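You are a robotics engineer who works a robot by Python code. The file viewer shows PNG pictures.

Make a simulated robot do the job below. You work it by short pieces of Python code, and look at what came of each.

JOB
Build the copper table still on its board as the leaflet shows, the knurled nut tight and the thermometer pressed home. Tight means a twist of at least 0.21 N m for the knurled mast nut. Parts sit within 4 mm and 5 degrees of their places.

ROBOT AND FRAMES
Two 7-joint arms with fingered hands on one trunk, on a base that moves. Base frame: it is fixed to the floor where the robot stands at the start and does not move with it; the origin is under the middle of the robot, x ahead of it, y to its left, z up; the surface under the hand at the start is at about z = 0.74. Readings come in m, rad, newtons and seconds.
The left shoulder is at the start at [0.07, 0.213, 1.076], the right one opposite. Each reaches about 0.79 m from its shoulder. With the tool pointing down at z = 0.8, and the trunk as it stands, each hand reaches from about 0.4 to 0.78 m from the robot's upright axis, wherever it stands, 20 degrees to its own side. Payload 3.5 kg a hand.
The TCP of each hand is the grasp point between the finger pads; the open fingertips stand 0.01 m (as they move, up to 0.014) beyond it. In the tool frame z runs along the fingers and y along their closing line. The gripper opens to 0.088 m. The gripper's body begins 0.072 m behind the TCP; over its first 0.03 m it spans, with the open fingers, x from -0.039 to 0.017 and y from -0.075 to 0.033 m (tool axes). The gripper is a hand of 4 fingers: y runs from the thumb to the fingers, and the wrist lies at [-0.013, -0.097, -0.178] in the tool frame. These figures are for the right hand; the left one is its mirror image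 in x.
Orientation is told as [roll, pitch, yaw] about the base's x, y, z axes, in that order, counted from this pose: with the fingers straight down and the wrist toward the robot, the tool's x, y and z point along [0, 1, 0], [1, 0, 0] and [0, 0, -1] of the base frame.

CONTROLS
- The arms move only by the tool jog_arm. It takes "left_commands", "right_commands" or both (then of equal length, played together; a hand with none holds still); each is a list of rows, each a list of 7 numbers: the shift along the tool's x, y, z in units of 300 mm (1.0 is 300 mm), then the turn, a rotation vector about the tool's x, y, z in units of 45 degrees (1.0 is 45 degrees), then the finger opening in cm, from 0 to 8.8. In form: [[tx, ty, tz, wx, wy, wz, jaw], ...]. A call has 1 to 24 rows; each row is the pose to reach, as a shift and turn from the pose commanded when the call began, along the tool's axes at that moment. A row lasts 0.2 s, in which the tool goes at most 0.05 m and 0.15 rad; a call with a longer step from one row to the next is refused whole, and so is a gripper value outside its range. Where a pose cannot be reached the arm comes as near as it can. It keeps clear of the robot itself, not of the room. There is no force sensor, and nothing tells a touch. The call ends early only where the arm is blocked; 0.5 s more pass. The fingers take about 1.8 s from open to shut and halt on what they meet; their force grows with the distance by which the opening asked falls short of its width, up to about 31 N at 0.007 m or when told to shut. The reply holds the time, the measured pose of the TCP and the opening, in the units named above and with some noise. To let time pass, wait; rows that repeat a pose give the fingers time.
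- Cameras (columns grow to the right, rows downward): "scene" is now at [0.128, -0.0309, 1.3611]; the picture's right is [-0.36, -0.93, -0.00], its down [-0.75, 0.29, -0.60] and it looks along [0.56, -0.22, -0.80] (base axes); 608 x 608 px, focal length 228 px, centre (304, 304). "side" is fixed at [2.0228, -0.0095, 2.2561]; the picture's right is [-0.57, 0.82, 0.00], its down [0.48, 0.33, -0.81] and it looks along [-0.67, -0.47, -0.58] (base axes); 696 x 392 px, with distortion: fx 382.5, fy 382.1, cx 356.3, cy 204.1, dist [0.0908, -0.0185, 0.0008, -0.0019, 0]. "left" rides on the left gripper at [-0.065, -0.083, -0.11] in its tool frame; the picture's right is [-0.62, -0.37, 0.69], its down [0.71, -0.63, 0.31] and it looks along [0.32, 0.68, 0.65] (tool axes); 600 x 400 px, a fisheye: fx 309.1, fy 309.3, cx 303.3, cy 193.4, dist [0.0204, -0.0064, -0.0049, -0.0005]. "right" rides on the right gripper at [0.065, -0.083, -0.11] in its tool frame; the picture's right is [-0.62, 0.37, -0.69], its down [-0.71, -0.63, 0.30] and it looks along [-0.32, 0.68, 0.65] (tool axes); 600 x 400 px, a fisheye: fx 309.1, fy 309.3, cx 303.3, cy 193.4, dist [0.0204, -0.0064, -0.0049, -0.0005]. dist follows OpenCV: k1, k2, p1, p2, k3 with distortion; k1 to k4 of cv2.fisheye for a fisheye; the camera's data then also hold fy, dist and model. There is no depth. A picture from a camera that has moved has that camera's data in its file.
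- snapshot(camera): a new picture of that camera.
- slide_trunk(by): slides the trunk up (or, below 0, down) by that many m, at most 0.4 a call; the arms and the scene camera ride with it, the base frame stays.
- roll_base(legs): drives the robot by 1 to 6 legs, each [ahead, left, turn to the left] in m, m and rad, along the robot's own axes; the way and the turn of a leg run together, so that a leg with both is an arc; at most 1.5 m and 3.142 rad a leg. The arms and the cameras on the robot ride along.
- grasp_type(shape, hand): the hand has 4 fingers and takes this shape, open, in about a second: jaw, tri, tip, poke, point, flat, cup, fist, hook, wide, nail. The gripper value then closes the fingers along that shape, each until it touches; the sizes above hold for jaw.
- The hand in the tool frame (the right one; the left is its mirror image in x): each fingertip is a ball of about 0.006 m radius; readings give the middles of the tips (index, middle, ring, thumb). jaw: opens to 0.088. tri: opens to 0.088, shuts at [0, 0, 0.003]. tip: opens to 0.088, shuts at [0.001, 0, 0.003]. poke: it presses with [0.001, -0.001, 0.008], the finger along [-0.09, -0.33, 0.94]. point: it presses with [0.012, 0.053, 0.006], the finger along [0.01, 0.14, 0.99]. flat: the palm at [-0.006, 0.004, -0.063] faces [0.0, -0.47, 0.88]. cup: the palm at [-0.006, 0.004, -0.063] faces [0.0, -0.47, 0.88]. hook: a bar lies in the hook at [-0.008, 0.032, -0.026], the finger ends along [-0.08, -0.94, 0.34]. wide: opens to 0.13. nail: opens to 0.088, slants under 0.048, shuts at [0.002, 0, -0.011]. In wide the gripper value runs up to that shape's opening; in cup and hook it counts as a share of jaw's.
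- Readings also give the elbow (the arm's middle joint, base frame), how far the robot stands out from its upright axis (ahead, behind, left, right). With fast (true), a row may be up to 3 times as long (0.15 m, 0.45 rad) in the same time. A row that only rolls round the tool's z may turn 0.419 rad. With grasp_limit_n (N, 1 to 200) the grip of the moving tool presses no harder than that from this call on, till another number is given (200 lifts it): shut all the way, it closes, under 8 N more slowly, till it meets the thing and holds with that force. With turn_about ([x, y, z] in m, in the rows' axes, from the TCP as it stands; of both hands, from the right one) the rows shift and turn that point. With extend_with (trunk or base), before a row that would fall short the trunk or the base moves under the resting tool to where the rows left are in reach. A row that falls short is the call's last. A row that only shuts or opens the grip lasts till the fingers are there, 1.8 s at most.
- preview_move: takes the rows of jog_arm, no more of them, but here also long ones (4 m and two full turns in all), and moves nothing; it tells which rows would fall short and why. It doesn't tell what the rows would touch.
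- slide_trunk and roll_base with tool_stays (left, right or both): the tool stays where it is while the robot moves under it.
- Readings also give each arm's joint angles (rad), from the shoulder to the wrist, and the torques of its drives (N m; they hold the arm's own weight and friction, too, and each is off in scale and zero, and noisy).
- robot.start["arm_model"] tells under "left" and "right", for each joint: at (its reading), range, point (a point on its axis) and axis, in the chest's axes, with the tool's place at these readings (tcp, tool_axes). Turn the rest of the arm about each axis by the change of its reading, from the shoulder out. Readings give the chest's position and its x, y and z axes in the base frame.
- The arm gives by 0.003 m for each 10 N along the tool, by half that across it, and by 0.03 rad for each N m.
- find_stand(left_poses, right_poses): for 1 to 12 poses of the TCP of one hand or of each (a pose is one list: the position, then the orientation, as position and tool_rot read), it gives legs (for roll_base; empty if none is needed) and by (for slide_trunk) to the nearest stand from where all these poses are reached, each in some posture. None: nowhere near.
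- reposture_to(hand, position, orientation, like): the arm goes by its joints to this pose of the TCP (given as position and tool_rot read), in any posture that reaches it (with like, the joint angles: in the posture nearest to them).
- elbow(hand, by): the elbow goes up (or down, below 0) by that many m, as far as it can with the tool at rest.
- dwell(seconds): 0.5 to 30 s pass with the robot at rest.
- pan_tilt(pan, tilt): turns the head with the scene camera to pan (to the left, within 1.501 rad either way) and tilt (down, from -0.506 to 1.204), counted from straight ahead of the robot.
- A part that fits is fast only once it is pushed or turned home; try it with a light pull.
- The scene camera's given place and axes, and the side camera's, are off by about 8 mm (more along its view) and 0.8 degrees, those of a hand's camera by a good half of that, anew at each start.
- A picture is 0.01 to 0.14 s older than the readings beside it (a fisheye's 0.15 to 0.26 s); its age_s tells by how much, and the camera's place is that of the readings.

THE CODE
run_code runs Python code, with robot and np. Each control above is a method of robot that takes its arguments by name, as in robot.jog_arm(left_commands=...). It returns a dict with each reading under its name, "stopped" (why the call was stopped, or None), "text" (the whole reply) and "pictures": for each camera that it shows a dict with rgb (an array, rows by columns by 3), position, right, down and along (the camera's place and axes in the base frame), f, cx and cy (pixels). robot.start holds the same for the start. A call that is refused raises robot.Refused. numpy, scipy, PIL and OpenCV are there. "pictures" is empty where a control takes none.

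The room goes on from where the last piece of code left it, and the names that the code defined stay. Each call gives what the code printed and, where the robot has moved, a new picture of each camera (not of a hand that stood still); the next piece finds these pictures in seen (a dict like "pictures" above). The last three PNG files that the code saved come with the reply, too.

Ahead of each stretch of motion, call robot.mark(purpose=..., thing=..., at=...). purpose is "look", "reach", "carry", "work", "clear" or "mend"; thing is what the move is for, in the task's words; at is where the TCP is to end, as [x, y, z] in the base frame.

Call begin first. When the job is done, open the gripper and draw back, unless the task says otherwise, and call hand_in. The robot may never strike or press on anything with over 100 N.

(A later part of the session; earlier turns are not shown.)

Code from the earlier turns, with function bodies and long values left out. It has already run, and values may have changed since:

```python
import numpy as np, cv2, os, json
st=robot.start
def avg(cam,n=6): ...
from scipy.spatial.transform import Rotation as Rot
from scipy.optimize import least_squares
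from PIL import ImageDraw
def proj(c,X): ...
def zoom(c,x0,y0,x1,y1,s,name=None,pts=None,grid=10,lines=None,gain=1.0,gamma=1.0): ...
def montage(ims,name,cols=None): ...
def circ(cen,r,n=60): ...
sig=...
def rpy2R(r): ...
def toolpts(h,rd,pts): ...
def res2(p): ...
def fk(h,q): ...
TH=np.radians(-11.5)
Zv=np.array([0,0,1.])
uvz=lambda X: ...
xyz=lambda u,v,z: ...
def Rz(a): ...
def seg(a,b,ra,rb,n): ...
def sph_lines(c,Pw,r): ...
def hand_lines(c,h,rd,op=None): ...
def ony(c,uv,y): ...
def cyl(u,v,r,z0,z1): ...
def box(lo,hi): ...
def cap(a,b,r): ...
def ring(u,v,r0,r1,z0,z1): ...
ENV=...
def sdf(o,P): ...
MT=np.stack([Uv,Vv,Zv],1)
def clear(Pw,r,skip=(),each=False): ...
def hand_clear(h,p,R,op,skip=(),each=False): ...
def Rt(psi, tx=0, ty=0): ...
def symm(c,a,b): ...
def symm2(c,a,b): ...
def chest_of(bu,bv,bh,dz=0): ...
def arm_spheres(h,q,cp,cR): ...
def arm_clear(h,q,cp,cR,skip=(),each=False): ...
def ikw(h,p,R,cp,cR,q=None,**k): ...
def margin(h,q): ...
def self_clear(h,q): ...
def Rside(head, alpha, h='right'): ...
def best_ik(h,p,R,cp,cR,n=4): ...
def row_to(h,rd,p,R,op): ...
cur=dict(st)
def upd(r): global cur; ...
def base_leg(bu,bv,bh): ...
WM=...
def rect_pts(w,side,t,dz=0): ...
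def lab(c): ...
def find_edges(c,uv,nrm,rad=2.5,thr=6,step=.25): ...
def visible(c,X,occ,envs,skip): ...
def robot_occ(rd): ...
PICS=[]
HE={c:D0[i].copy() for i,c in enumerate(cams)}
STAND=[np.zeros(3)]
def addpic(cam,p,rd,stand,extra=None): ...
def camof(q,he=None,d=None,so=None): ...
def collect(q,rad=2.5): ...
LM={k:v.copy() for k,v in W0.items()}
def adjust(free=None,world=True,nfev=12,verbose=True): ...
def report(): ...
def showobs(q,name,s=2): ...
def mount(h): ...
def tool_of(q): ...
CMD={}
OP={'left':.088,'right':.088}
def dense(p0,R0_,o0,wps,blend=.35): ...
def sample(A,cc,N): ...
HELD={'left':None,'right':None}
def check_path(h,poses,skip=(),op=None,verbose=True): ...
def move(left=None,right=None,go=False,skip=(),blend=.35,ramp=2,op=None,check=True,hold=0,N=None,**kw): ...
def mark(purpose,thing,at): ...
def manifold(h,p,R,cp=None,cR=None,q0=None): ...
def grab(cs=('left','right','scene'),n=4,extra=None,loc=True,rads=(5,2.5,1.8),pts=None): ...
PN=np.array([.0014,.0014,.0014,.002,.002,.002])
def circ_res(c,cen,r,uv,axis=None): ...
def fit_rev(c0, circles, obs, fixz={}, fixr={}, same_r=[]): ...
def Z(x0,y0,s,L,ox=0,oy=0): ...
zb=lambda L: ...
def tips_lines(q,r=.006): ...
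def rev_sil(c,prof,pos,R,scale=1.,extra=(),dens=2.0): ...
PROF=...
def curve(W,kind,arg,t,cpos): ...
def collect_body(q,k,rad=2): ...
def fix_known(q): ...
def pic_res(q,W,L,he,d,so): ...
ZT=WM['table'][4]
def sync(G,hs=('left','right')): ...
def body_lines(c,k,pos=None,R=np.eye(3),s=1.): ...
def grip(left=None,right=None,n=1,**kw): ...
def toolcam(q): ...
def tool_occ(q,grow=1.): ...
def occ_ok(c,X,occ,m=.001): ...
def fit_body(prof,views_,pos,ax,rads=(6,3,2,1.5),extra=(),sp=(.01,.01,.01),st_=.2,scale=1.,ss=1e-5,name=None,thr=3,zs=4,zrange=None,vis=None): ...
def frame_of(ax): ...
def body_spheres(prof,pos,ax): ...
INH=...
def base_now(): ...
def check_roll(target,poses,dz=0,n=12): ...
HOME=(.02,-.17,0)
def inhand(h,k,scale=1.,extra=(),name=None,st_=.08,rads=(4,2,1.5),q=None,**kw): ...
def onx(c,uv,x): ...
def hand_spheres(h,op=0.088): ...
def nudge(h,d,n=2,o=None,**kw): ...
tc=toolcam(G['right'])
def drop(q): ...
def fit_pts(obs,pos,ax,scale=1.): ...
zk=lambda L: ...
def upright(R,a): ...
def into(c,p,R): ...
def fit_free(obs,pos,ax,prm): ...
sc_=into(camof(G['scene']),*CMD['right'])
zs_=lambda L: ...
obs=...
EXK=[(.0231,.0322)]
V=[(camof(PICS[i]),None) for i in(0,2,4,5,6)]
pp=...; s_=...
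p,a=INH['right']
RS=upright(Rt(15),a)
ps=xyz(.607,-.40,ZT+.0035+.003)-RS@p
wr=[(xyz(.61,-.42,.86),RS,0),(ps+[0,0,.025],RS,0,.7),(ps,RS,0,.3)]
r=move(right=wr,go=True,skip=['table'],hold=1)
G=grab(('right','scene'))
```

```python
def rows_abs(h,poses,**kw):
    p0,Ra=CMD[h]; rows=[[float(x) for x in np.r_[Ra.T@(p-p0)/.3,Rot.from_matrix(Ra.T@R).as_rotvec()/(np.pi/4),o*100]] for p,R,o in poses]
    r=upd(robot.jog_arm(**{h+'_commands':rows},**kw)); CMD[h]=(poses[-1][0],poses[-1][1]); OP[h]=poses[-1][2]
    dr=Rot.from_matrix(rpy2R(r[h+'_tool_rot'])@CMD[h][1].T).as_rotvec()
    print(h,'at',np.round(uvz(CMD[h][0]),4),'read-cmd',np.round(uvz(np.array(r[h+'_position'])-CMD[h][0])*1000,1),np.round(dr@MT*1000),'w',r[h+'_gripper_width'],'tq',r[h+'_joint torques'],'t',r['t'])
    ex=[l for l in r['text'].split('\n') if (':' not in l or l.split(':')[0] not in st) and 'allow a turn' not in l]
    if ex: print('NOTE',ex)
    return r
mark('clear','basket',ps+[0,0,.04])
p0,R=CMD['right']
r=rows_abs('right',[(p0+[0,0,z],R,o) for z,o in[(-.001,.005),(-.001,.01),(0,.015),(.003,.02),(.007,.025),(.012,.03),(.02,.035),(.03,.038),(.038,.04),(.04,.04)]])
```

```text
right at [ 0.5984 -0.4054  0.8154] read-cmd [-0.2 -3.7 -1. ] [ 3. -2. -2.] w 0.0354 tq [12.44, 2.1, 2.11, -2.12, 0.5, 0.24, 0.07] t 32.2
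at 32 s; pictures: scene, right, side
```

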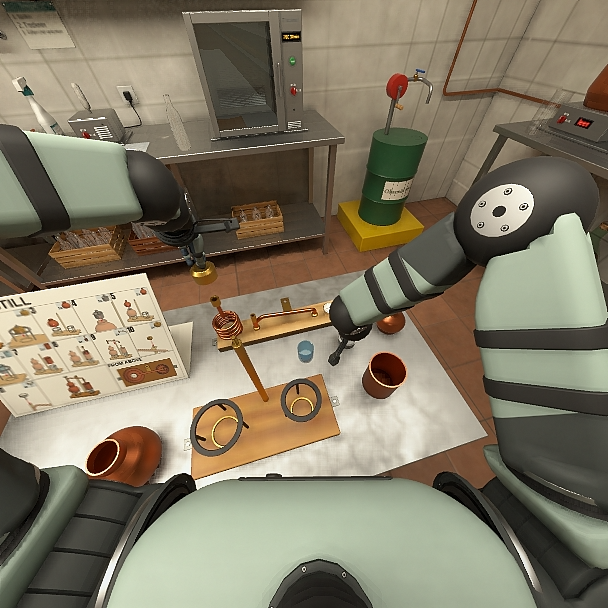

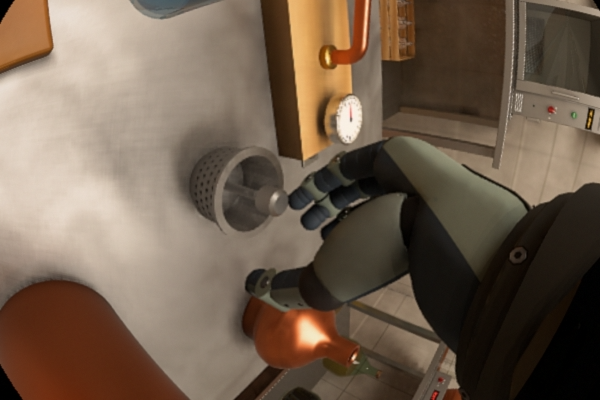

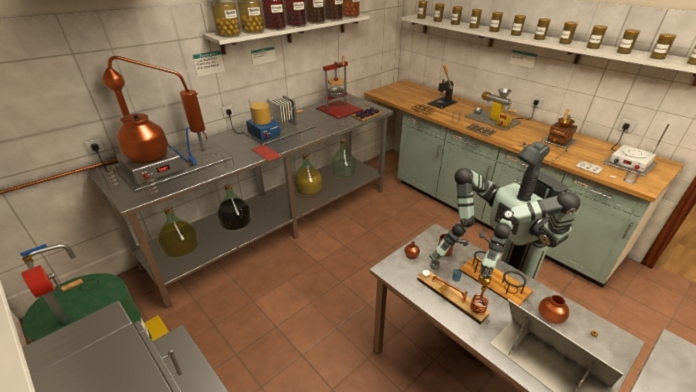

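```python
G=grab(('right',)); QB=G['right']; HELD['right']=None
ENV['basket']=[cyl(.607,-.40,.028,ZT,.778),cyl(.607,-.40,.009,.778,.803)]
inhand('left','burner',1.004)
pr_=xyz(.67,-.505,.95); Rr_=Rt(-12)
check_roll(HOME,{'left':CMD['left'],'right':(pr_,Rr_)})
r=move(right=[(xyz(.61,-.42,.87),Rot.from_matrix(RS).as_matrix(),.04),(pr_,Rr_,.04)],go=True,skip=['basket'])
mark('carry','burner',xyz(.4604,-.0347,.797))
def roll(target,**kw):
    cp0,a0=base_now(); x0=np.array(cur['robot x, y, heading']); r=upd(robot.roll_base(legs=[base_leg(*target)],**kw)); STAND.append(np.zeros(3))
    for h in CMD: CMD[h]=(np.array(r[h+'_position']),rpy2R(r[h+'_tool_rot']))
    cp,a=base_now(); print('base',np.round(uvz(cp),4),round(np.degrees(a-TH),2),r['robot x, y, heading'],'t',r['t'],{h:np.round(uvz(CMD[h][0]),3).tolist() for h in CMD})
    print([l for l in r['text'].split('\n') if (':' not in l or l.split(':')[0] not in st) and 'allow a turn' not in l]); return r
r=roll(HOME); inhand('left','burner',1.004)
```

```text
[(32, 0.18)]
{'right': [0.6, 1.2, 0.7, -0.9, 1.2, 0.2]}
  fit n [128] med 0.22 px sd mm [0.1 0.1 0.2] deg [0.3 0.3] scale 1.004
  burner in hand [ 0.0034 -0.0013  0.0432] [ 0.033  0.01  -0.999] moved 0.7 mm w 0.0078
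left roll min [(0.051, 'coil', 'held', np.float64(0.18)), (0.052, 'coil', 'held', np.float64(0.09))] ends at [0.527 0.058 1.03 ] ik 0.0
right roll min [(0.104, 'cooler', 'hand', np.float64(1.0)), (0.106, 'cooler', 'hand', np.float64(0.91))] ends at [ 0.568 -0.377  0.95 ] ik 0.0
right 9 rows; hand (0.054, 'cooler', 0) arm (0.131, 'cooler', 0) held (9.0,) ikerr 0.0000 margin 0.38 [ 2.49  0.56  0.62  1.9   0.71 -0.   -0.39]
right at [ 0.67  -0.505  0.95 ] read-cmd mm [-0.2 -3.4 -1.1] mrad [-1.  4.  3.] w 0.0392 t 34.7
NOTE ["right joints allow a turn about the tool's z of: [1.745, -4.189]"]
base [ 0.0228 -0.1767  1.0765] 0.23 [-0.0112, -0.1789, -0.196] t 36.6 {'left': [0.524, 0.059, 1.033], 'right': [0.567, -0.379, 0.951]}
[]
  fit n [122] med 0.19 px sd mm [0.1 0.1 0.2] deg [0.4 0.5] scale 1.004
  burner in hand [ 0.0033 -0.0007  0.0437] [ 0.056  0.024 -0.998] moved 0.8 mm w 0.0071
at 37 s; pictures: scene, right, left, side
```

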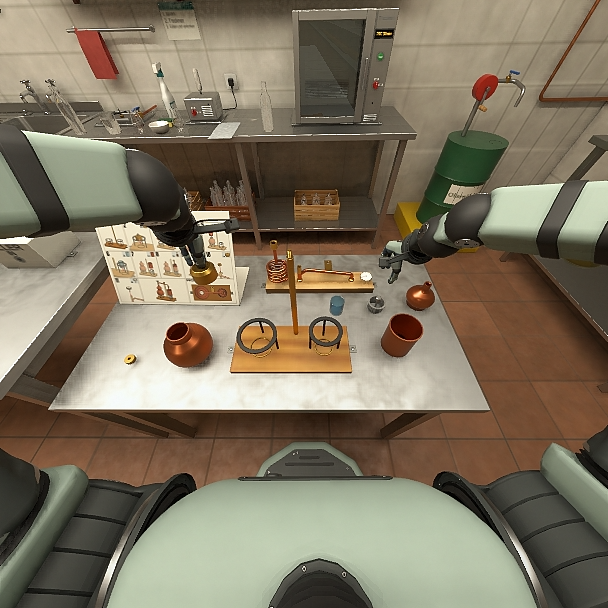

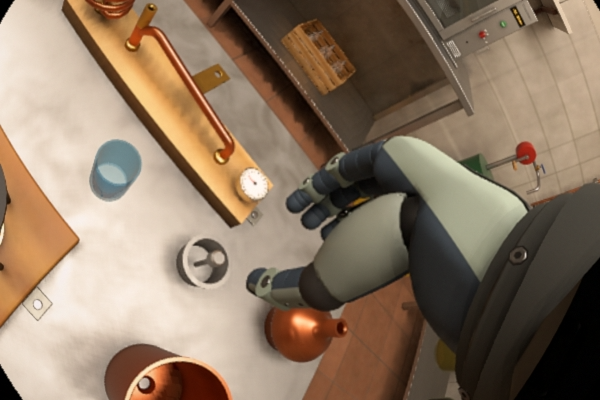

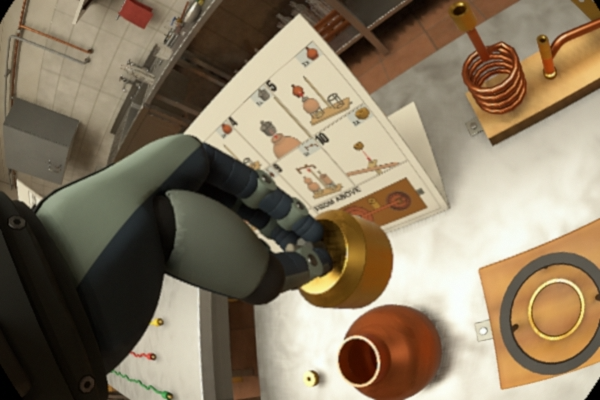

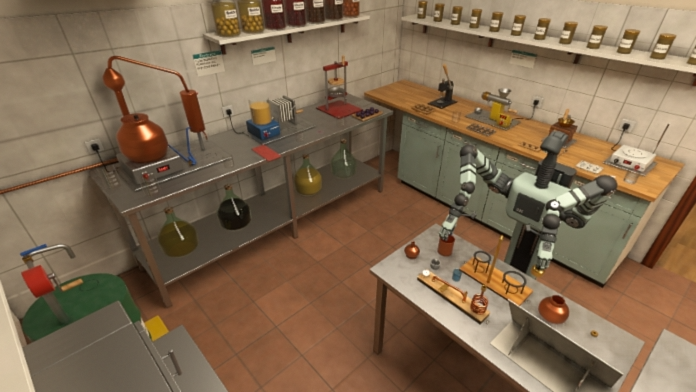

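```python
import inspect
def adjust(free=None,world=True,nfev=12,verbose=True):
    free=[q for q in PICS if q.get('use',True)] if free is None else free; blocks=[]
    if world:
        blocks+=[('W',k,WM[k]) for k in WM]+[('H',k,HE[k]) for k in HE]+[('S',i,STAND[i]) for i in range(1,len(STAND))]
        blocks+=[('L',k,LM[k]) for k in LM if sum(k in q['pts'] for q in free)>=2]
    blocks+=[('P',i,q['d']) for i,q in enumerate(free)]
    idx={}; n=0
    for a,k,v in blocks: idx[a,k]=slice(n,n+len(v)); n+=len(v)
    x=np.concatenate([v for a,k,v in blocks])
    def get(x,a,k,dflt): return x[idx[a,k]] if (a,k) in idx else dflt
    def one(x,i,obs=None):
        q=free[i]; W={k:get(x,'W',k,WM[k]) for k in WM}; L={k:get(x,'L',k,LM[k]) for k in q['pts']}
        return pic_res(q,W,L,get(x,'H',q['cam'],HE[q['cam']]),x[idx['P',i]],get(x,'S',q['stand'],STAND[q['stand']]))
    pw=np.zeros(n); pm=np.zeros(n)
    for a,k,v in blocks:
        if a=='P': pw[idx[a,k]]=1/PN*(1 if free[k]['cam']!='side' else 20)/free[k].get('pn',1)
        if a=='H': pw[idx[a,k]]=1/np.array(sig[k])
        if a=='S': pw[idx[a,k]]=1/np.array([.002,.002,.002])
        if a in 'WL': pw[idx[a,k]]=1/.03; pm[idx[a,k]]=v
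    JC={}
    for it in range(nfev):
        H=np.diag(pw**2); g=pw**2*(x-pm); stats=[]
        for i,q in enumerate(free):
            r=one(x,i)
            if len(r)==0: stats.append(0); continue
            if i not in JC:
                keys_=[('P',i),('H',q['cam']),('S',q['stand'])]+[('W',k) for k in {o[0] for o in q['obs']}|{'table'}]+[('L',k) for k in q['pts']]
                cols=np.concatenate([np.arange(n)[idx[k]] for k in keys_ if k in idx]); J=np.zeros((len(r),len(cols)))
                for j,cc in enumerate(cols):
                    y=x.copy(); y[cc]+=1e-6; J[:,j]=(one(y,i)-r)/1e-6
                JC[i]=(cols,J)
            cols,J=JC[i]; w=1/(1+(r/1.0)**2); H[np.ix_(cols,cols)]+=J.T@(J*w[:,None]); g[cols]+=J.T@(w*r); stats.append((len(r),round(float(np.median(np.abs(r))*.6),2)))
        dx=-np.linalg.solve(H,g); x+=dx
        if np.abs(dx).max()<2e-5: break
    for a,k,v in blocks: v[:]=x[idx[a,k]]
    if verbose: print(stats)
    return np.linalg.inv(H),idx
def held_occ():
    out=[np.zeros((0,4))]
    for h in HELD:
        if HELD[h] is not None: out.append(np.c_[toolpts(h,cur,HELD[h][:,:3]),HELD[h][:,3]+.006])
    return np.vstack(out)
def grab(cs=('left','right','scene'),n=3,pn=1,rads=(5,2.5,1.8),hide=()):
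    out={}
    for c in cs:
        q=addpic(c,avg(c,n),cur,len(STAND)-1,held_occ()); q['pn']=pn if c!='scene' else 1; q['hide']=hide; out[c]=q
    for rad in rads:
        for q in out.values(): collect(q,rad)
        adjust(list(out.values()),world=False,nfev=10,verbose=rad==rads[-1])
    print({c:np.round(q['d']/PN,1).tolist() for c,q in out.items()})
    return out
for i in(7,8): PICS[i]['pn']=5
for i in(5,6): PICS[i]['pn']=1.5
for i in(10,11,12,13,14,15,16,17,18): PICS[i]['use']=i in(12,)
PICS[19]['pn']=4
for q in PICS: q['obs']=[o for o in q['obs'] if o[0]!='basket']
WM.pop('basket')
GH=grab(pn=2); sync(GH)
HELD['left']=body_spheres(PROF['burner'],*INH['left'])
RL=Rt(10,0,7); cenL=xyz(.4604,-.0347,0)
pl_=cenL+[0,0,.845]-RL@INH['left'][0]
r=move([(xyz(.485,0,.96),Rt(15,0,6),0,.8),(pl_,RL,0,.5)],go=True,op=.012,hold=2)
inhand('left','burner',1.004); G=grab(('left','scene')); showobs(G['left'],'a.png')
```

```text
[(156, 0.11), (83, 0.06), (365, 0.11)]
{'left': [1.2, -2.7, 2.7, -1.1, 1.9, 2.1], 'right': [-0.1, -1.8, 3.2, -0.9, -0.8, -1.3], 'scene': [-0.1, 0.2, 0.1, 0.2, -0.5, 0.2]}
sync left [ 5.2 -0.8 -4.1] [ 1.  7. -2.]
sync right [ 4.2  2.4 -2.7] [-4.  1.  1.]
left 11 rows; hand (0.054, 'ringL', 8) arm (0.11, 'mast', 6) held (0.021, 'ringL', 8) ikerr 0.0000 margin 0.19 [2.47 0.12 0.74 2.25 0.95 0.16 0.45]
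left at [ 0.4626 -0.0431  0.8879] read-cmd mm [-3.7  1.2  4.9] mrad [ 2. -5.  0.] w 0.0071 t 38.9
NOTE ["left joints allow a turn about the tool's z of: [3.491, -0.873]"]
  fit n [120] med 0.21 px sd mm [0.1 0.1 0.2] deg [0.3 0.3] scale 1.004
  burner in hand [ 0.0027 -0.0009  0.0436] [ 0.062  0.022 -0.998] moved 0.6 mm w 0.0071
[(184, 0.22), (251, 0.1)]
{'left': [0.3, -0.8, -0.5, 0.8, 0.4, 1.4], 'scene': [-0.4, 0.2, 0.0, 0.2, -0.3, 0.3]}
at 39 s; pictures: scene, left, side, a.png
```

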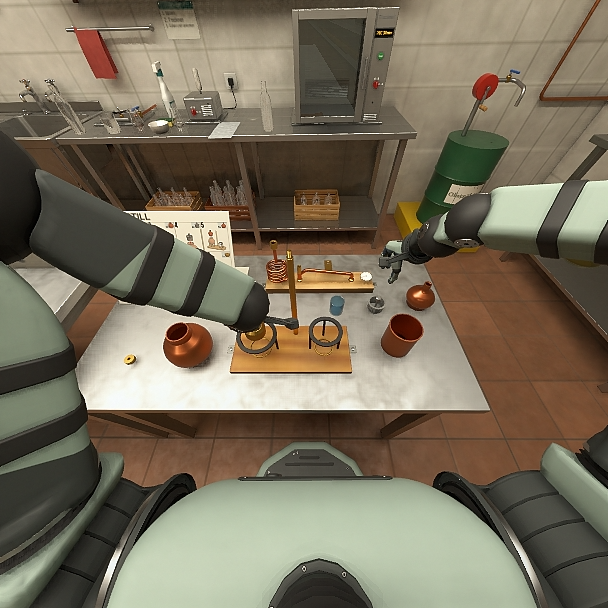

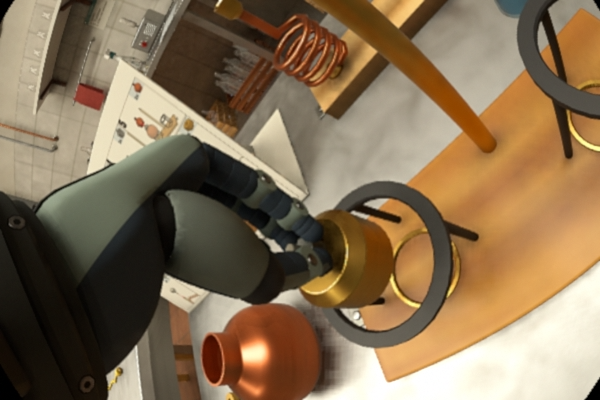

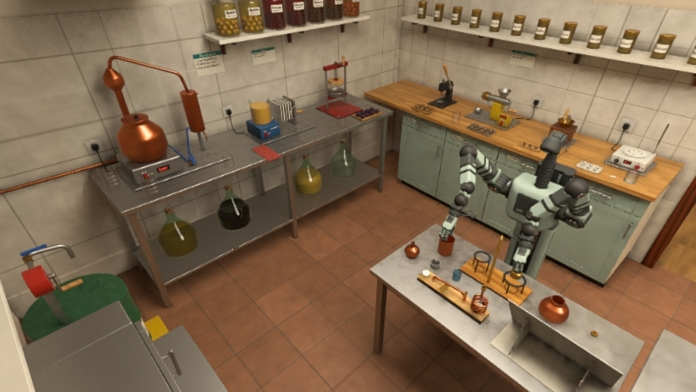

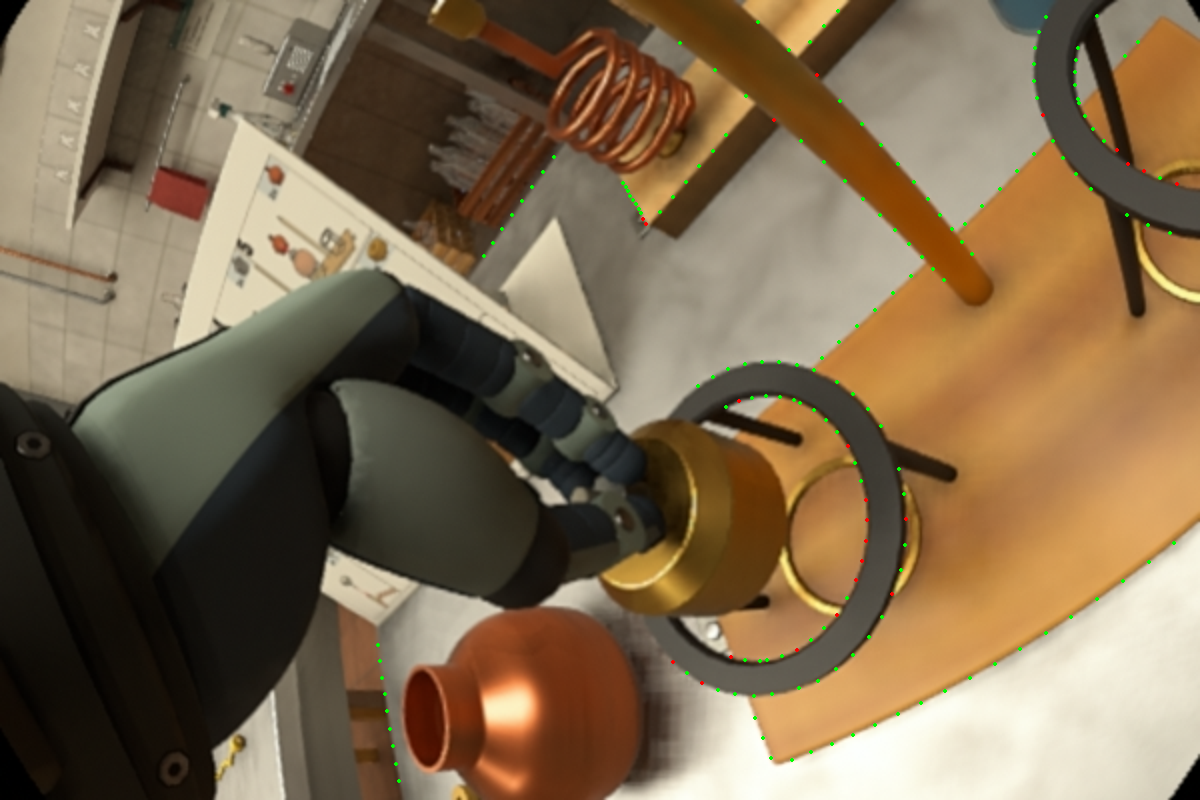

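```python
GH['left']['pn']=GH['right']['pn']=6
cov,idx=adjust(nfev=10)
for q in (G['left'],GH['left'],GH['right']): collect(q,1.5)
cov,idx=adjust(nfev=10); report(); print([np.round(q['d']/PN,1).tolist() for q in PICS if q.get('use',True)])
sync(G); ZT=WM['table'][4]; ZB=WM['board'][4]
cl=camof(G['left']); w=WM['ringL']
zoom(cl,370,210,480,320,8,'a.png',lines=[proj(cl,circ(xyz(w[0],w[1],ZB+z),r)) for r,z in((.029,0),(.033,0))])
```

```text
[(406, 0.09), (301, 0.09), (414, 0.09), (382, 0.09), (398, 0.08), (130, 0.08), (90, 0.09), (143, 0.13), (39, 0.09), (352, 0.08), (25, 0.09), (59, 0.06), (365, 0.08), (17, 0.1), (330, 0.08), (32, 0.12), (156, 0.07), (83, 0.05), (365, 0.09), (184, 0.12), (251, 0.09)]
[(406, 0.1), (301, 0.09), (414, 0.09), (382, 0.09), (398, 0.08), (130, 0.08), (90, 0.09), (143, 0.13), (39, 0.09), (352, 0.08), (25, 0.09), (59, 0.06), (365, 0.08), (17, 0.1), (330, 0.08), (32, 0.12), (155, 0.07), (82, 0.05), (365, 0.09), (184, 0.11), (251, 0.09)]
scene [-4.5  0.6 -6. ] [ 0.56 -0.57  0.47] sd [1.3 1.  1.2]
left [0.8 3.3 0.8] [0.37 0.86 0.02] sd [0.7 0.7 1.1]
right [ 5.   2.3 -7. ] [-0.27 -0.24  0.21] sd [0.7 0.8 1.3]
side [ 0.5 -0.1 -5.9] [-0.04  0.39 -0.63] sd [4.3 4.3 4.6]
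table [ 0.292   0.8875 -0.6319  0.5026  0.7401 -0.0016]
board [ 0.3847  0.535  -0.2945  0.0455  0.7533 -0.0031]
rack [ 0.6797  0.76   -0.4048 -0.0249  0.7652 -0.0014]
ringL [ 0.4602 -0.0344  0.8289  0.0435  0.0544  0.0042]
ringR [ 0.4599 -0.2193  0.8485  0.0336  0.0447  0.004 ]
mast [ 0.508  -0.1364  0.0072]
burner [ 0.8224 -0.0205  1.0065]
stands [[ 0.      0.      0.    ]
 [ 0.001   0.0013  0.0004]
 [-0.0001 -0.0001 -0.0009]]
[[0.1, -0.0, -0.1, -0.3, -0.2, 0.1], [0.6, -0.1, 0.1, 0.3, 0.5, -0.2], [0.8, 0.1, -0.1, -0.2, -1.0, -0.2], [0.0, -0.0, -0.0, -0.0, 0.0, -0.0], [0.1, -0.0, -0.0, 0.0, 0.1, -0.0], [-2.4, 1.7, 0.1, 0.3, -0.3, -0.9], [-0.3, -0.6, -1.5, 1.0, 0.2, 0.1], [0.7, 0.1, -0.2, -1.8, 0.6, 1.0], [-0.5, 0.8, 0.7, -0.1, -0.8, 0.1], [-0.1, -0.0, -0.0, 0.1, 0.3, -0.1], [0.1, -0.4, -0.2, -0.4, 0.1, -0.4], [0.3, -1.4, -0.3, -0.6, -0.8, 0.1], [0.0, -0.0, 0.0, -0.0, 0.2, 0.1], [0.1, 0.2, -0.2, -0.1, 0.4, -0.1], [0.1, -0.0, 0.0, -0.0, 0.1, 0.0], [-0.2, 0.7, 0.4, -0.3, 0.6, 0.4], [0.7, -2.5, 3.1, -2.3, 2.0, 1.4], [-0.0, -1.8, 3.3, -0.1, -2.1, -1.4], [-0.1, 0.1, 0.1, 0.2, -0.5, -0.1], [0.3, -0.2, -0.3, 0.4, -0.0, 0.9], [-0.3, 0.1, 0.0, 0.2, -0.3, 0.1]]
sync left [-3.  -0.3  3.1] [ 1. -5.  0.]
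at 39 s; pictures: a.png
```

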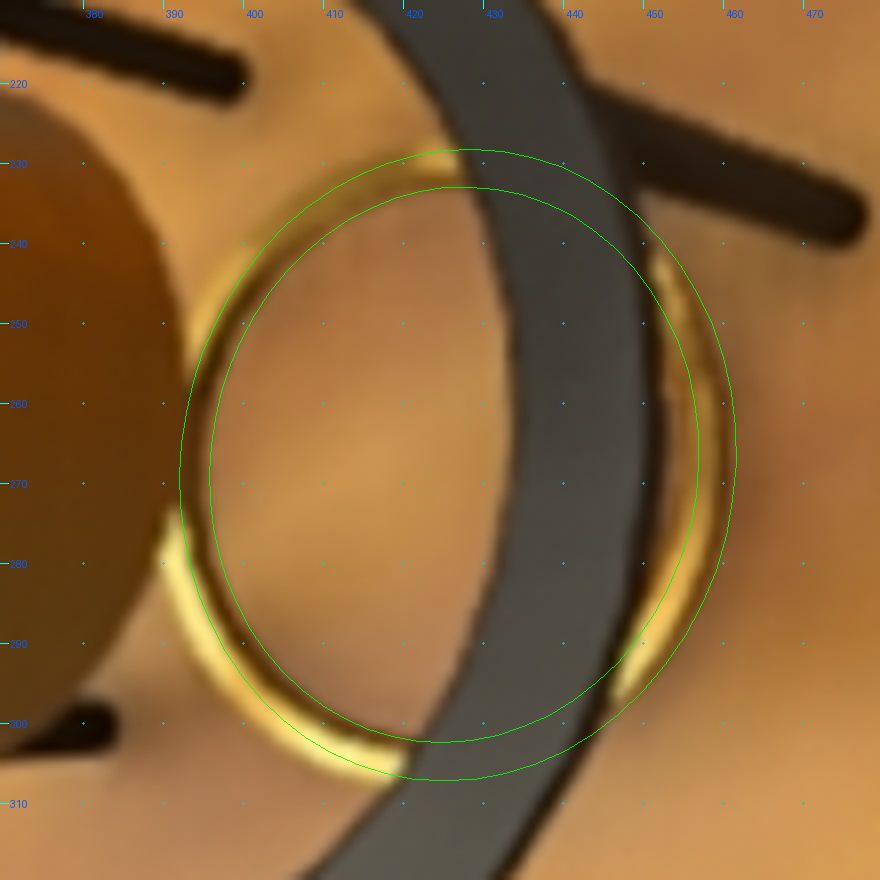

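```python
def env_update():
    a=WM['ringL'];b=WM['ringR'];m=WM['mast']
    ENV['ringL']=[ring(a[0],a[1],a[3],a[4],a[2]-a[5],a[2])]+[cyl(a[0]+x,a[1]+y,.003,ZB,a[2]-a[5]) for x,y in[(0,.05),(0,-.05),(.05,0)]]
    ENV['ringR']=[ring(b[0],b[1],b[3],b[4],b[2]-b[5],b[2])]+[cyl(b[0]+x,b[1]+y,.003,ZB,b[2]-b[5]) for x,y in[(0,.04),(0,-.04),(.04,0)]]
    ENV['mast']=[cyl(m[0],m[1],.0075,ZB,1.073)]; w=WM['table']; ENV['table']=[box((w[0],w[2],.66),(w[1],w[3],ZT))]; w=WM['board']; ENV['board']=[box((w[0],w[2],ZT),(w[1],w[3],ZB))]; w=WM['rack']; ENV['rack']=[box((w[0],w[2],ZT),(w[1],w[3],w[4]))]
env_update(); cenL=xyz(*WM['ringL'][:2],0); p,a=INH['left']
for tx in(-3,0,3):
    for ty in(4,6,8):
        R=Rt(10,tx,ty); pt=cenL+[0,0,ZB+.002]-R@p; print(tx,ty,'tilt %.1f'%np.degrees(np.arccos((R@a)[2])),[round(float(hand_clear('left',pt,R,o,['board'])[0]),4) for o in(.008,.02)])
RL=Rt(10,0,7); pt=cenL+[0,0,ZB+.012]-RL@p
r=move([(pt+[0,0,.055],RL,0,.5),(pt,RL,0,.35)],go=True,op=.008,hold=2); print(r['left_joint torques'])
inhand('left','burner',1.004,name='b.png',vis=None); G=grab(('left',)); sync(G)
p,a=INH['left']; print('burner base',uvz(CMD['left'][0]+CMD['left'][1]@p),uvz(CMD['left'][1]@a))
```

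```text
-3 4 tilt 1.8 [0.0051, 0.0039]
-3 6 tilt 3.0 [0.004, 0.0028]
-3 8 tilt 4.7 [0.0026, 0.0015]
0 4 tilt 1.4 [0.0038, 0.0023]
0 6 tilt 2.7 [0.0044, 0.0029]
0 8 tilt 4.6 [0.0032, 0.0016]
3 4 tilt 4.3 [0.0006, -0.001]
3 6 tilt 4.9 [0.0016, -0.0002]
3 8 tilt 6.2 [0.0002, -0.0011]
left 9 rows; hand (0.005, 'ringL', 6) arm (0.112, 'mast', 3) held (0.01, 'board', 6) ikerr 0.0000 margin 0.24 [ 2.25 -0.    0.63  2.21  0.91  0.37  0.55]
left at [ 0.4625 -0.0421  0.8082] read-cmd mm [-0.3 -0.7 -0.6] mrad [ 1. -5.  1.] w 0.0064 t 40.8
NOTE ["left joints allow a turn about the tool's z of: [3.491, -3.491]"]
[11.37, 1.66, 0.99, -2.26, 0.72, 0.26, 0.09]
  fit n [91] med 0.14 px sd mm [0.1 0.1 0.3] deg [0.4 0.4] scale 1.004
  burner in hand [ 0.0028 -0.0006  0.0443] [ 0.051  0.035 -0.998] moved 0.8 mm w 0.0064
[(125, 0.19)]
{'left': [0.5, 0.2, -0.5, 0.5, 1.0, -0.2]}
sync left [-1.2 -1.7 -0.2] [ 1. -5.  1.]
burner base [ 0.45942638 -0.03585822  0.76435256] [ 0.04232094 -0.06479379  0.99700085]
at 41 s; pictures: scene, left, side, b.png
```

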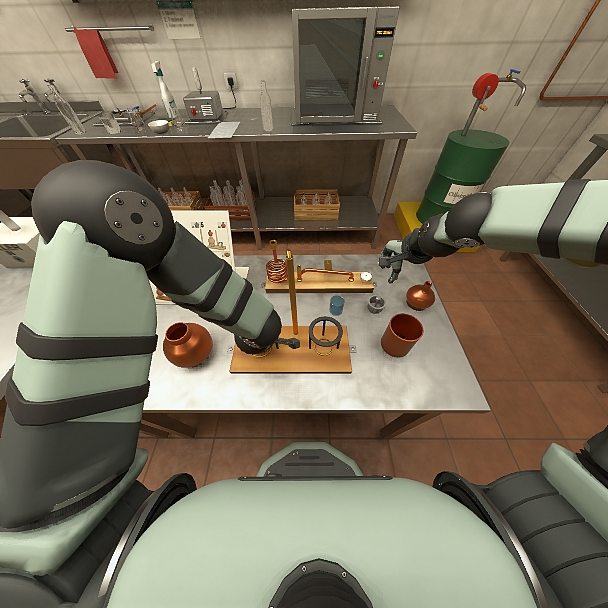

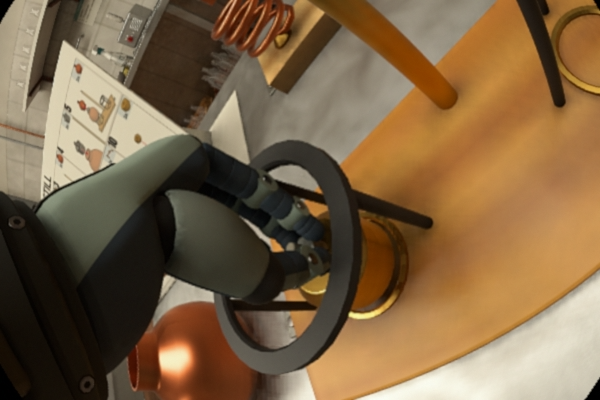

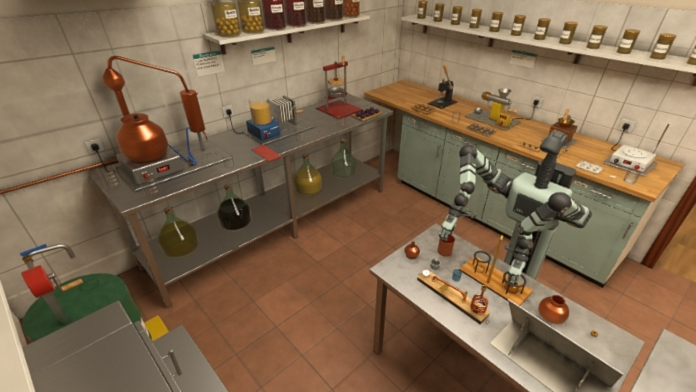

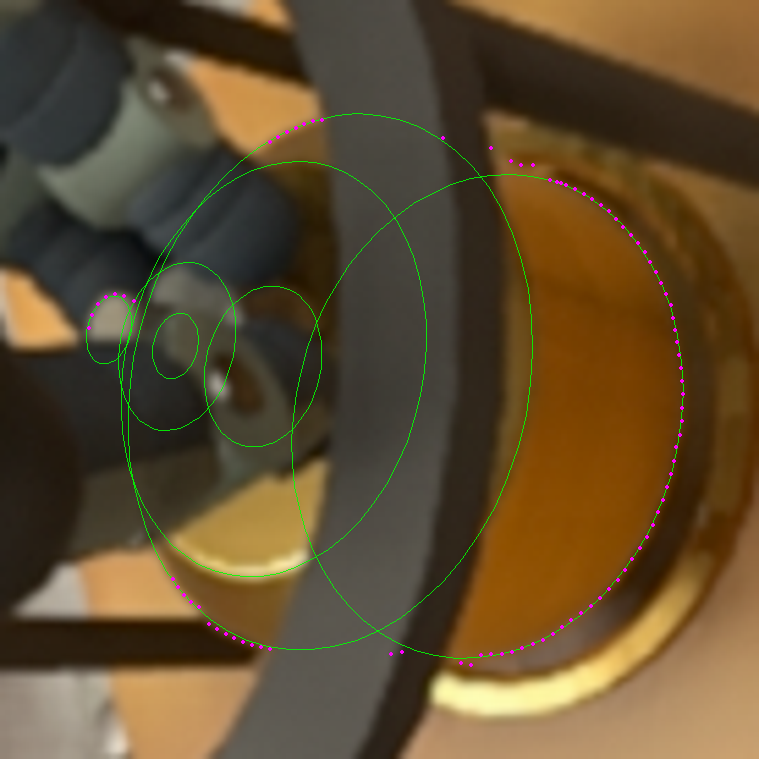

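```python
RL=Rt(10,-2,5); pt=cenL+[0,0,ZB+.0008]-RL@p; print(np.degrees(np.arccos((RL@a)[2])),hand_clear('left',pt,RL,.022,['board']))
r=move([(pt+[0,0,.006],RL,0,.2),(pt,RL,0,.1)],go=True,op=.008,hold=1); print(r['left_joint torques'])
mark('clear','burner',pt+[0,0,.07])
r=grip(.021); print(r['left_joint torques'])
HELD['left']=None
G=grab(('left',)); sync(G); pt_,Rt_=CMD['left']
cl=camof(G['left']); occ=np.c_[pt_+tool_occ(G['left'])[:,:3]@Rt_.T,tool_occ(G['left'])[:,3]]
pb_,ab,_=fit_body(PROF['burner'],[(cl,occ)],cenL+[0,0,ZB],Zv,scale=1.0065,st_=.03,rads=(2,1.5),name='a.png',vis=lambda c,X:visible(c,X,None,{'r':ENV['ringL']},''))
print(uvz(pb_)-uvz(cenL),ab)
```

```text
2.0907582923207646 (np.float64(0.003995033977647524), 'ringL')
left 5 rows; hand (0.005, 'ringL', 3) arm (0.116, 'mast', 0) held (0.001, 'board', 3) ikerr 0.0000 margin 0.27 [ 2.22 -0.02  0.6   2.24  0.9   0.47  0.61]
left at [ 0.4604 -0.0411  0.798 ] read-cmd mm [0.1 1.3 2.2] mrad [-2.  6.  1.] w 0.0064 t 41.9
NOTE ["left joints allow a turn about the tool's z of: [3.491, -3.491]"]
[10.55, 1.28, 0.75, -1.54, 0.42, -0.16, 0.08]
left w 0.0261 [[-0.004, 0.0218, 0.0029], [0.0091, 0.017, 0.002], [0.0224, 0.0173, 0.0011], [0.001, -0.0181, 0.0021]] [-3.5  0.4 -0.2] t 43.4
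[]
[13.25, 1.15, -0.27, -4.76, 1.8, 1.38, 0.21]
[(98, 0.23)]
{'left': [-0.1, -0.1, -0.8, 0.6, 1.0, -0.1]}
sync left [-2.2  0.2 -1. ] [-2.  7.  1.]
  fit n [61] med 0.36 px sd mm [0.3 0.2 0.9] deg [0.9 1. ] scale 1.007
[-0.00349372 -0.00423377  0.76074613] [0.01357152 0.02649545 0.9995568 ]
at 43 s; pictures: scene, left, side, a.png
```

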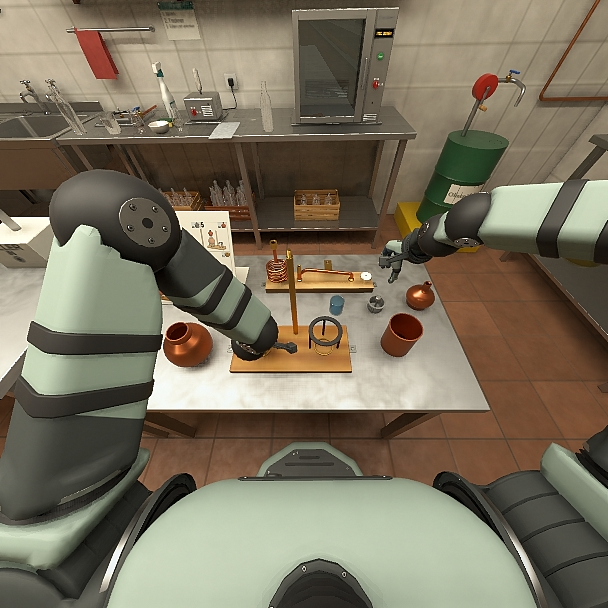

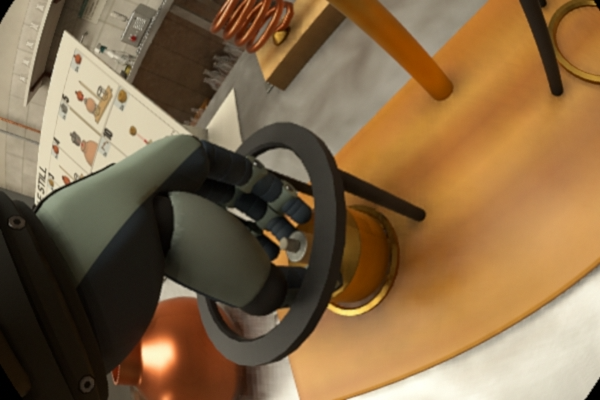

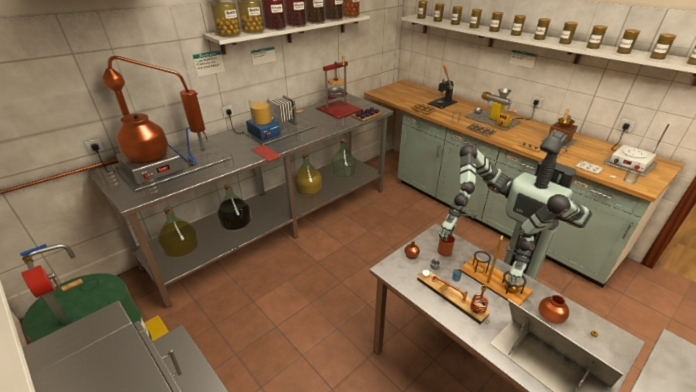

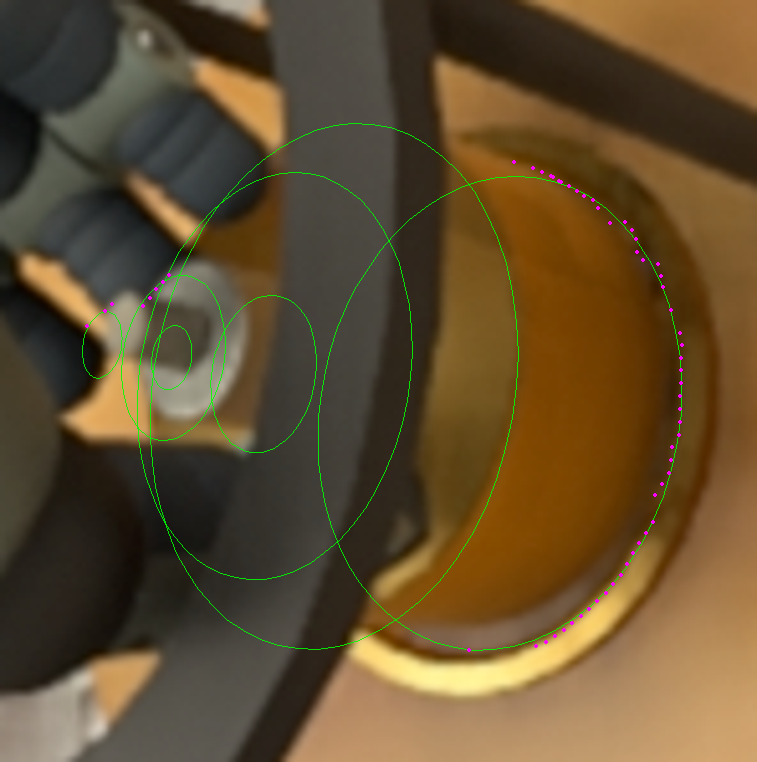

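```python
p0,R=CMD['left']; p0=p0+xyz(-.0005,0,0)
r=move([(p0+[0,0,.012],R,.021,.2),(p0+[0,0,.05],R,.021,.5),(p0+[0,0,.085],R,.03,.7)],go=True,check=False,hold=2); print(r['left_joint torques'])
G=grab(('left','scene')); sync(G); pt_,Rt_=CMD['left']; cl=camof(G['left'])
def wocc(q):
    h=q['cam']; p,R=tool_of(q); S=tool_occ(q); return np.c_[p+S[:,:3]@R.T,S[:,3]]
pb_,ab,_=fit_body(PROF['burner'],[(cl,wocc(G['left']))],cenL+xyz(.001,.001,ZB),Zv,scale=1.0065,st_=.03,rads=(2,1.5),name='a.png',extra=[(.0199,.0324)],vis=lambda c,X:visible(c,X,None,{'r':ENV['ringL']},''))
print(uvz(pb_)-uvz(cenL),ab)
QP=[q for q in PICS if q['cam']=='left' and abs(q['rd']['t']-38.9)<.05][0]
montage([zoom(camof(QP),190,290,335,400,5.5),zoom(camof(GH['left']),325,295,455,400,5.5)],'b.png')
```

```text
left at [ 0.4577 -0.0409  0.8821] read-cmd mm [4.  2.2 0.4] mrad [ 1. -0.  0.] w 0.0275 t 45.8
NOTE ["left joints allow a turn about the tool's z of: [3.491, -1.047]"]
[9.38, 1.24, 1.01, -3.29, 0.57, 0.22, 0.09]
[(207, 0.14), (254, 0.11)]
{'left': [0.8, 0.2, -1.5, 0.5, 0.1, -0.2], 'scene': [-0.2, 0.2, 0.1, 0.2, -0.3, -0.1]}
sync left [2.3 1.3 0.2] [ 1. -1.  1.]
  fit n [105] med 0.17 px sd mm [0.5 0.5 0.7] deg [0.5 0.6] scale 1.007
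[1.12492662e-03 2.41432724e-04 7.54604102e-01] [ 0.01998147 -0.00809857  0.99976755]
at 46 s; pictures: scene, left, side, a.png, b.png
```

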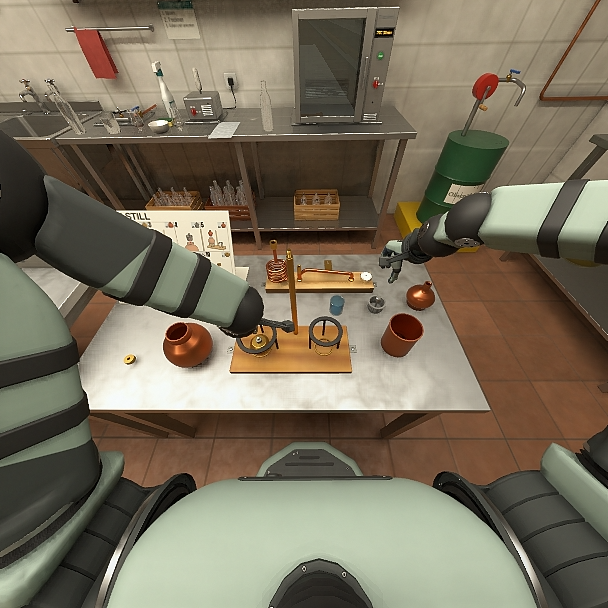

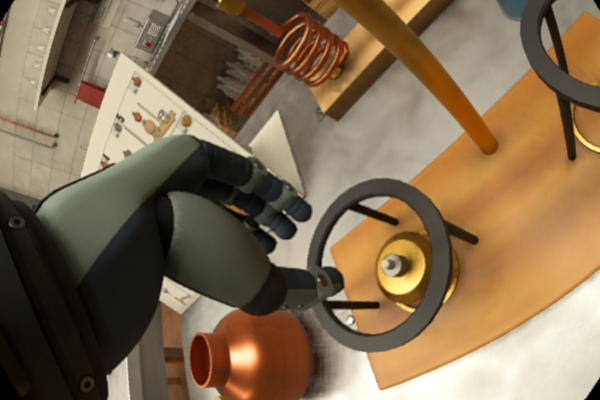

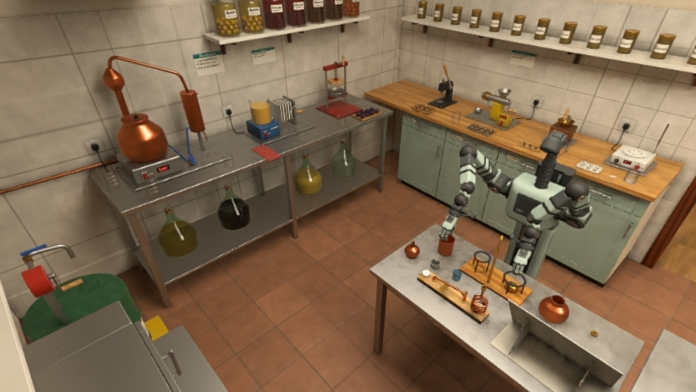

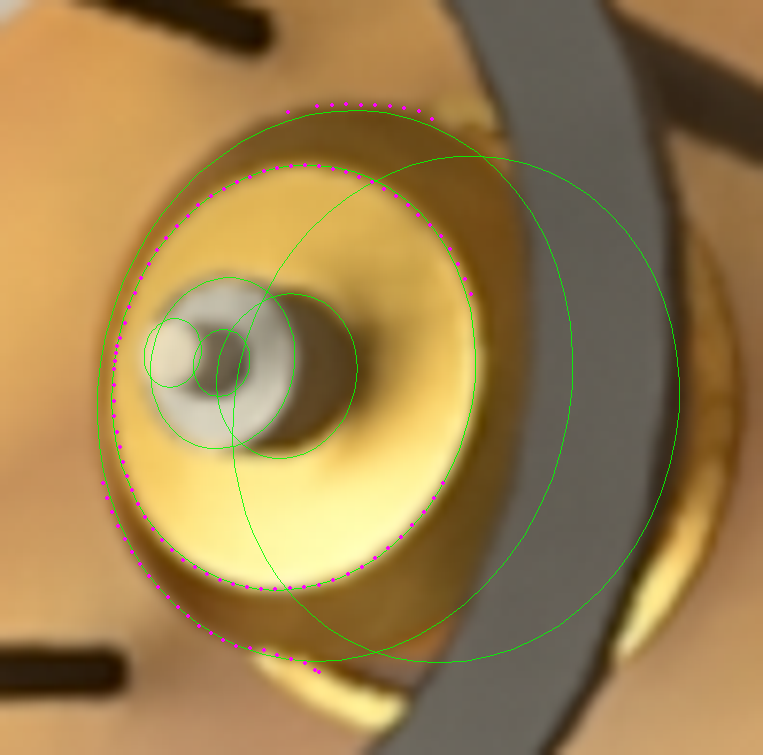

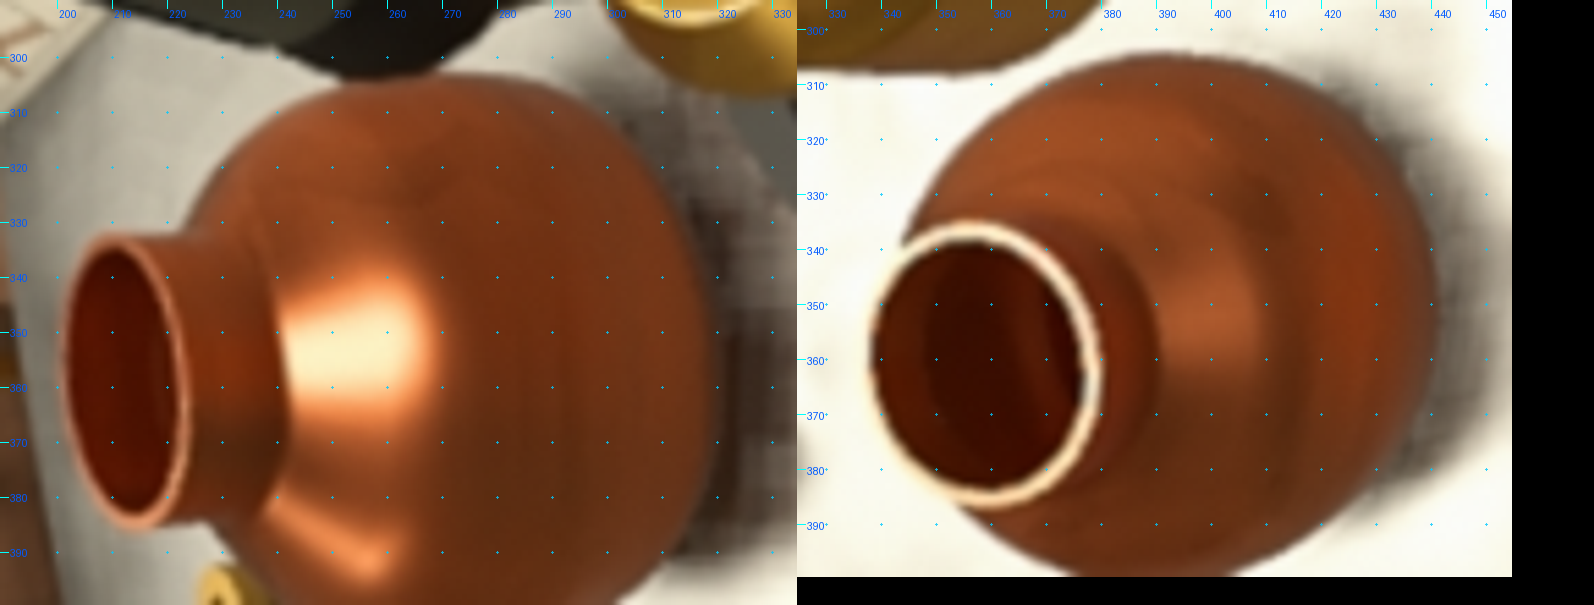

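```python
ENV['burner']=[cyl(WM['ringL'][0],WM['ringL'][1],.027,ZB,ZB+.033),cyl(WM['ringL'][0],WM['ringL'][1],.008,ZB,ZB+.052)]
def fit_prof(prof,extra,qs,pos,skip,rads=(4,3,2,1.5,1.5),sr=.003,sz=.002,ties=(),name=None,freez=False,hard=(),thr=4,show=None):
    N=len(prof); P0=np.array(list(prof)+list(extra),float); x0=np.r_[pos,P0.ravel()]; x=x0.copy()
    sg=np.r_[.01,.01,.01 if freez else 1e-5,np.tile([sr,sz],len(P0))]; sg[4]=1e-5
    for i in hard: sg[3+2*i:5+2*i]=1e-5
    for rad in rads:
        P=x[3:].reshape(-1,2); obs=[]
        for q in qs:
            c=camof(q); L,uv,n=rev_sil(c,P[:N],x[:3],np.eye(3),1.,[tuple(e) for e in P[N:]])
            if len(L)==0: continue
            ok=visible(c,x[:3]+L+[0,0,.002],q['occ'],{a:b for a,b in q['env'].items() if a not in skip},'')
            if ok.sum()<3: continue
            e,g,_=find_edges(c,uv[ok],n[ok],rad,thr=thr); L=L[ok][g]
            if len(L)==0: continue
            rz=np.c_[np.hypot(L[:,0],L[:,1]),L[:,2]]; A=np.r_[P[:N-1],P[N:]]; B=np.r_[P[1:N],P[N:]]; ia=np.r_[np.arange(N-1),np.arange(N,len(P))]; ib=np.r_[np.arange(1,N),np.arange(N,len(P))]
            D=B-A; s_=np.clip(((rz[:,None]-A)*D).sum(2)/((D*D).sum(1)+1e-14),0,1); j=np.linalg.norm(rz[:,None]-A-s_[...,None]*D,axis=2).argmin(1)
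            obs.append((c,ia[j],ib[j],s_[np.arange(len(j)),j],np.arctan2(L[:,1],L[:,0]),e[g],n[ok][g]))
        def f(x):
            P=x[3:].reshape(-1,2); r=[]
            for c,a,b,s_,t,e,n in obs:
                rz=P[a]*(1-s_[:,None])+P[b]*s_[:,None]; r.append(((proj(c,x[:3]+np.c_[rz[:,0]*np.cos(t),rz[:,0]*np.sin(t),rz[:,1]])-e)*n).sum(1)/.5)
            return np.concatenate(r)
        def F(x):
            r=f(x); P=x[3:].reshape(-1,2); return np.r_[np.sign(r)*np.sqrt(np.log1p((r/(rad/2))**2))*rad/2,(x-x0)/sg,[(P[a,k]-P[b,k])/1e-4 for a,b,k in ties]]
        x=least_squares(F,x,x_scale=.001,max_nfev=15).x
    P=x[3:].reshape(-1,2); print('pos',np.round(uvz(x[:3]),4),'n',[len(o[1]) for o in obs],'med %.2f'%(np.median(np.abs(f(x)))*.5)); print(np.round(P,4).tolist())
    if name:
        ims=[]; ob=sorted(obs,key=lambda o:np.linalg.norm(o[0]['position']-x[:3]))[:show or 4]
        for c,a,b,s_,t,e,n in ob:
            Ls=[proj(c,x[:3]+circ([0,0,z],r)) for r,z in P]; A=np.vstack(Ls); m=(A.max(0)+A.min(0))/2; hw=min((A.max(0)-A.min(0)).max()*.6+4,220); k=500/(2*hw)
            x0_,y0_=int(max(0,m[0]-hw)),int(max(0,m[1]-hw)); im=zoom(c,x0_,y0_,m[0]+hw,m[1]+hw,k,lines=Ls,grid=0,gamma=.8); d=ImageDraw.Draw(im)
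            for u,v in e: d.ellipse([(u-x0_+.5)*k-2,(v-y0_+.5)*k-2,(u-x0_+.5)*k+1,(v-y0_+.5)*k+1],fill=(255,0,255))
            ims.append(im)
        montage(ims,name,3 if len(ims)>4 else 2)
    return x[:3],[tuple(p) for p in P[:N]],[tuple(p) for p in P[N:]]
print([(i,q['cam'],q['rd']['t']) for i,q in enumerate(PICS)])
EX={}; POS={}
qs=[PICS[i] for i in(0,1,3,20)]+[GH['left'],GH['scene'],QP,G['left']]+[q for q in PICS if q['cam']=='left' and 40<q['rd']['t']<44]
POS['pot'],PROF['pot'],EX['pot']=fit_prof([(.04,0),(.056,.014),(.064,.032),(.064,.052),(.06,.066),(.05,.079),(.0295,.092),(.0295,.112)],[(.026,.112)],qs,xyz(.4583,.169,ZT),['pot'],ties=[(6,7,0),(7,8,1)],name='a.png',show=6)
```

```text
[(0, 'scene', 0.0), (1, 'left', 0.0), (2, 'right', 0.0), (3, 'side', 0.0), (4, 'scene', 3.6), (5, 'left', 3.6), (6, 'right', 3.6), (7, 'left', 7.7), (8, 'right', 7.7), (9, 'scene', 7.7), (10, 'left', 9.5), (11, 'right', 9.5), (12, 'left', 11.0), (13, 'right', 11.0), (14, 'left', 12.1), (15, 'right', 12.1), (16, 'scene', 12.1), (17, 'left', 13.8), (18, 'left', 15.1), (19, 'right', 24.4), (20, 'scene', 24.4), (21, 'right', 28.3), (22, 'scene', 28.3), (23, 'right', 32.2), (24, 'left', 36.6), (25, 'right', 36.6), (26, 'scene', 36.6), (27, 'left', 38.9), (28, 'scene', 38.9), (29, 'left', 40.8), (30, 'left', 43.4), (31, 'left', 45.8), (32, 'scene', 45.8)]
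pos [0.4582 0.1706 0.7401] n [115, 185, 75, 69, 164, 120, 142, 155, 7, 14] med 0.16
[[0.0341, 0.0], [0.0608, 0.0163], [0.0629, 0.0315], [0.0621, 0.049], [0.0561, 0.0664], [0.0485, 0.0768], [0.026, 0.0947], [0.0259, 0.1113], [0.0257, 0.1114]]
at 46 s; pictures: a.png
```

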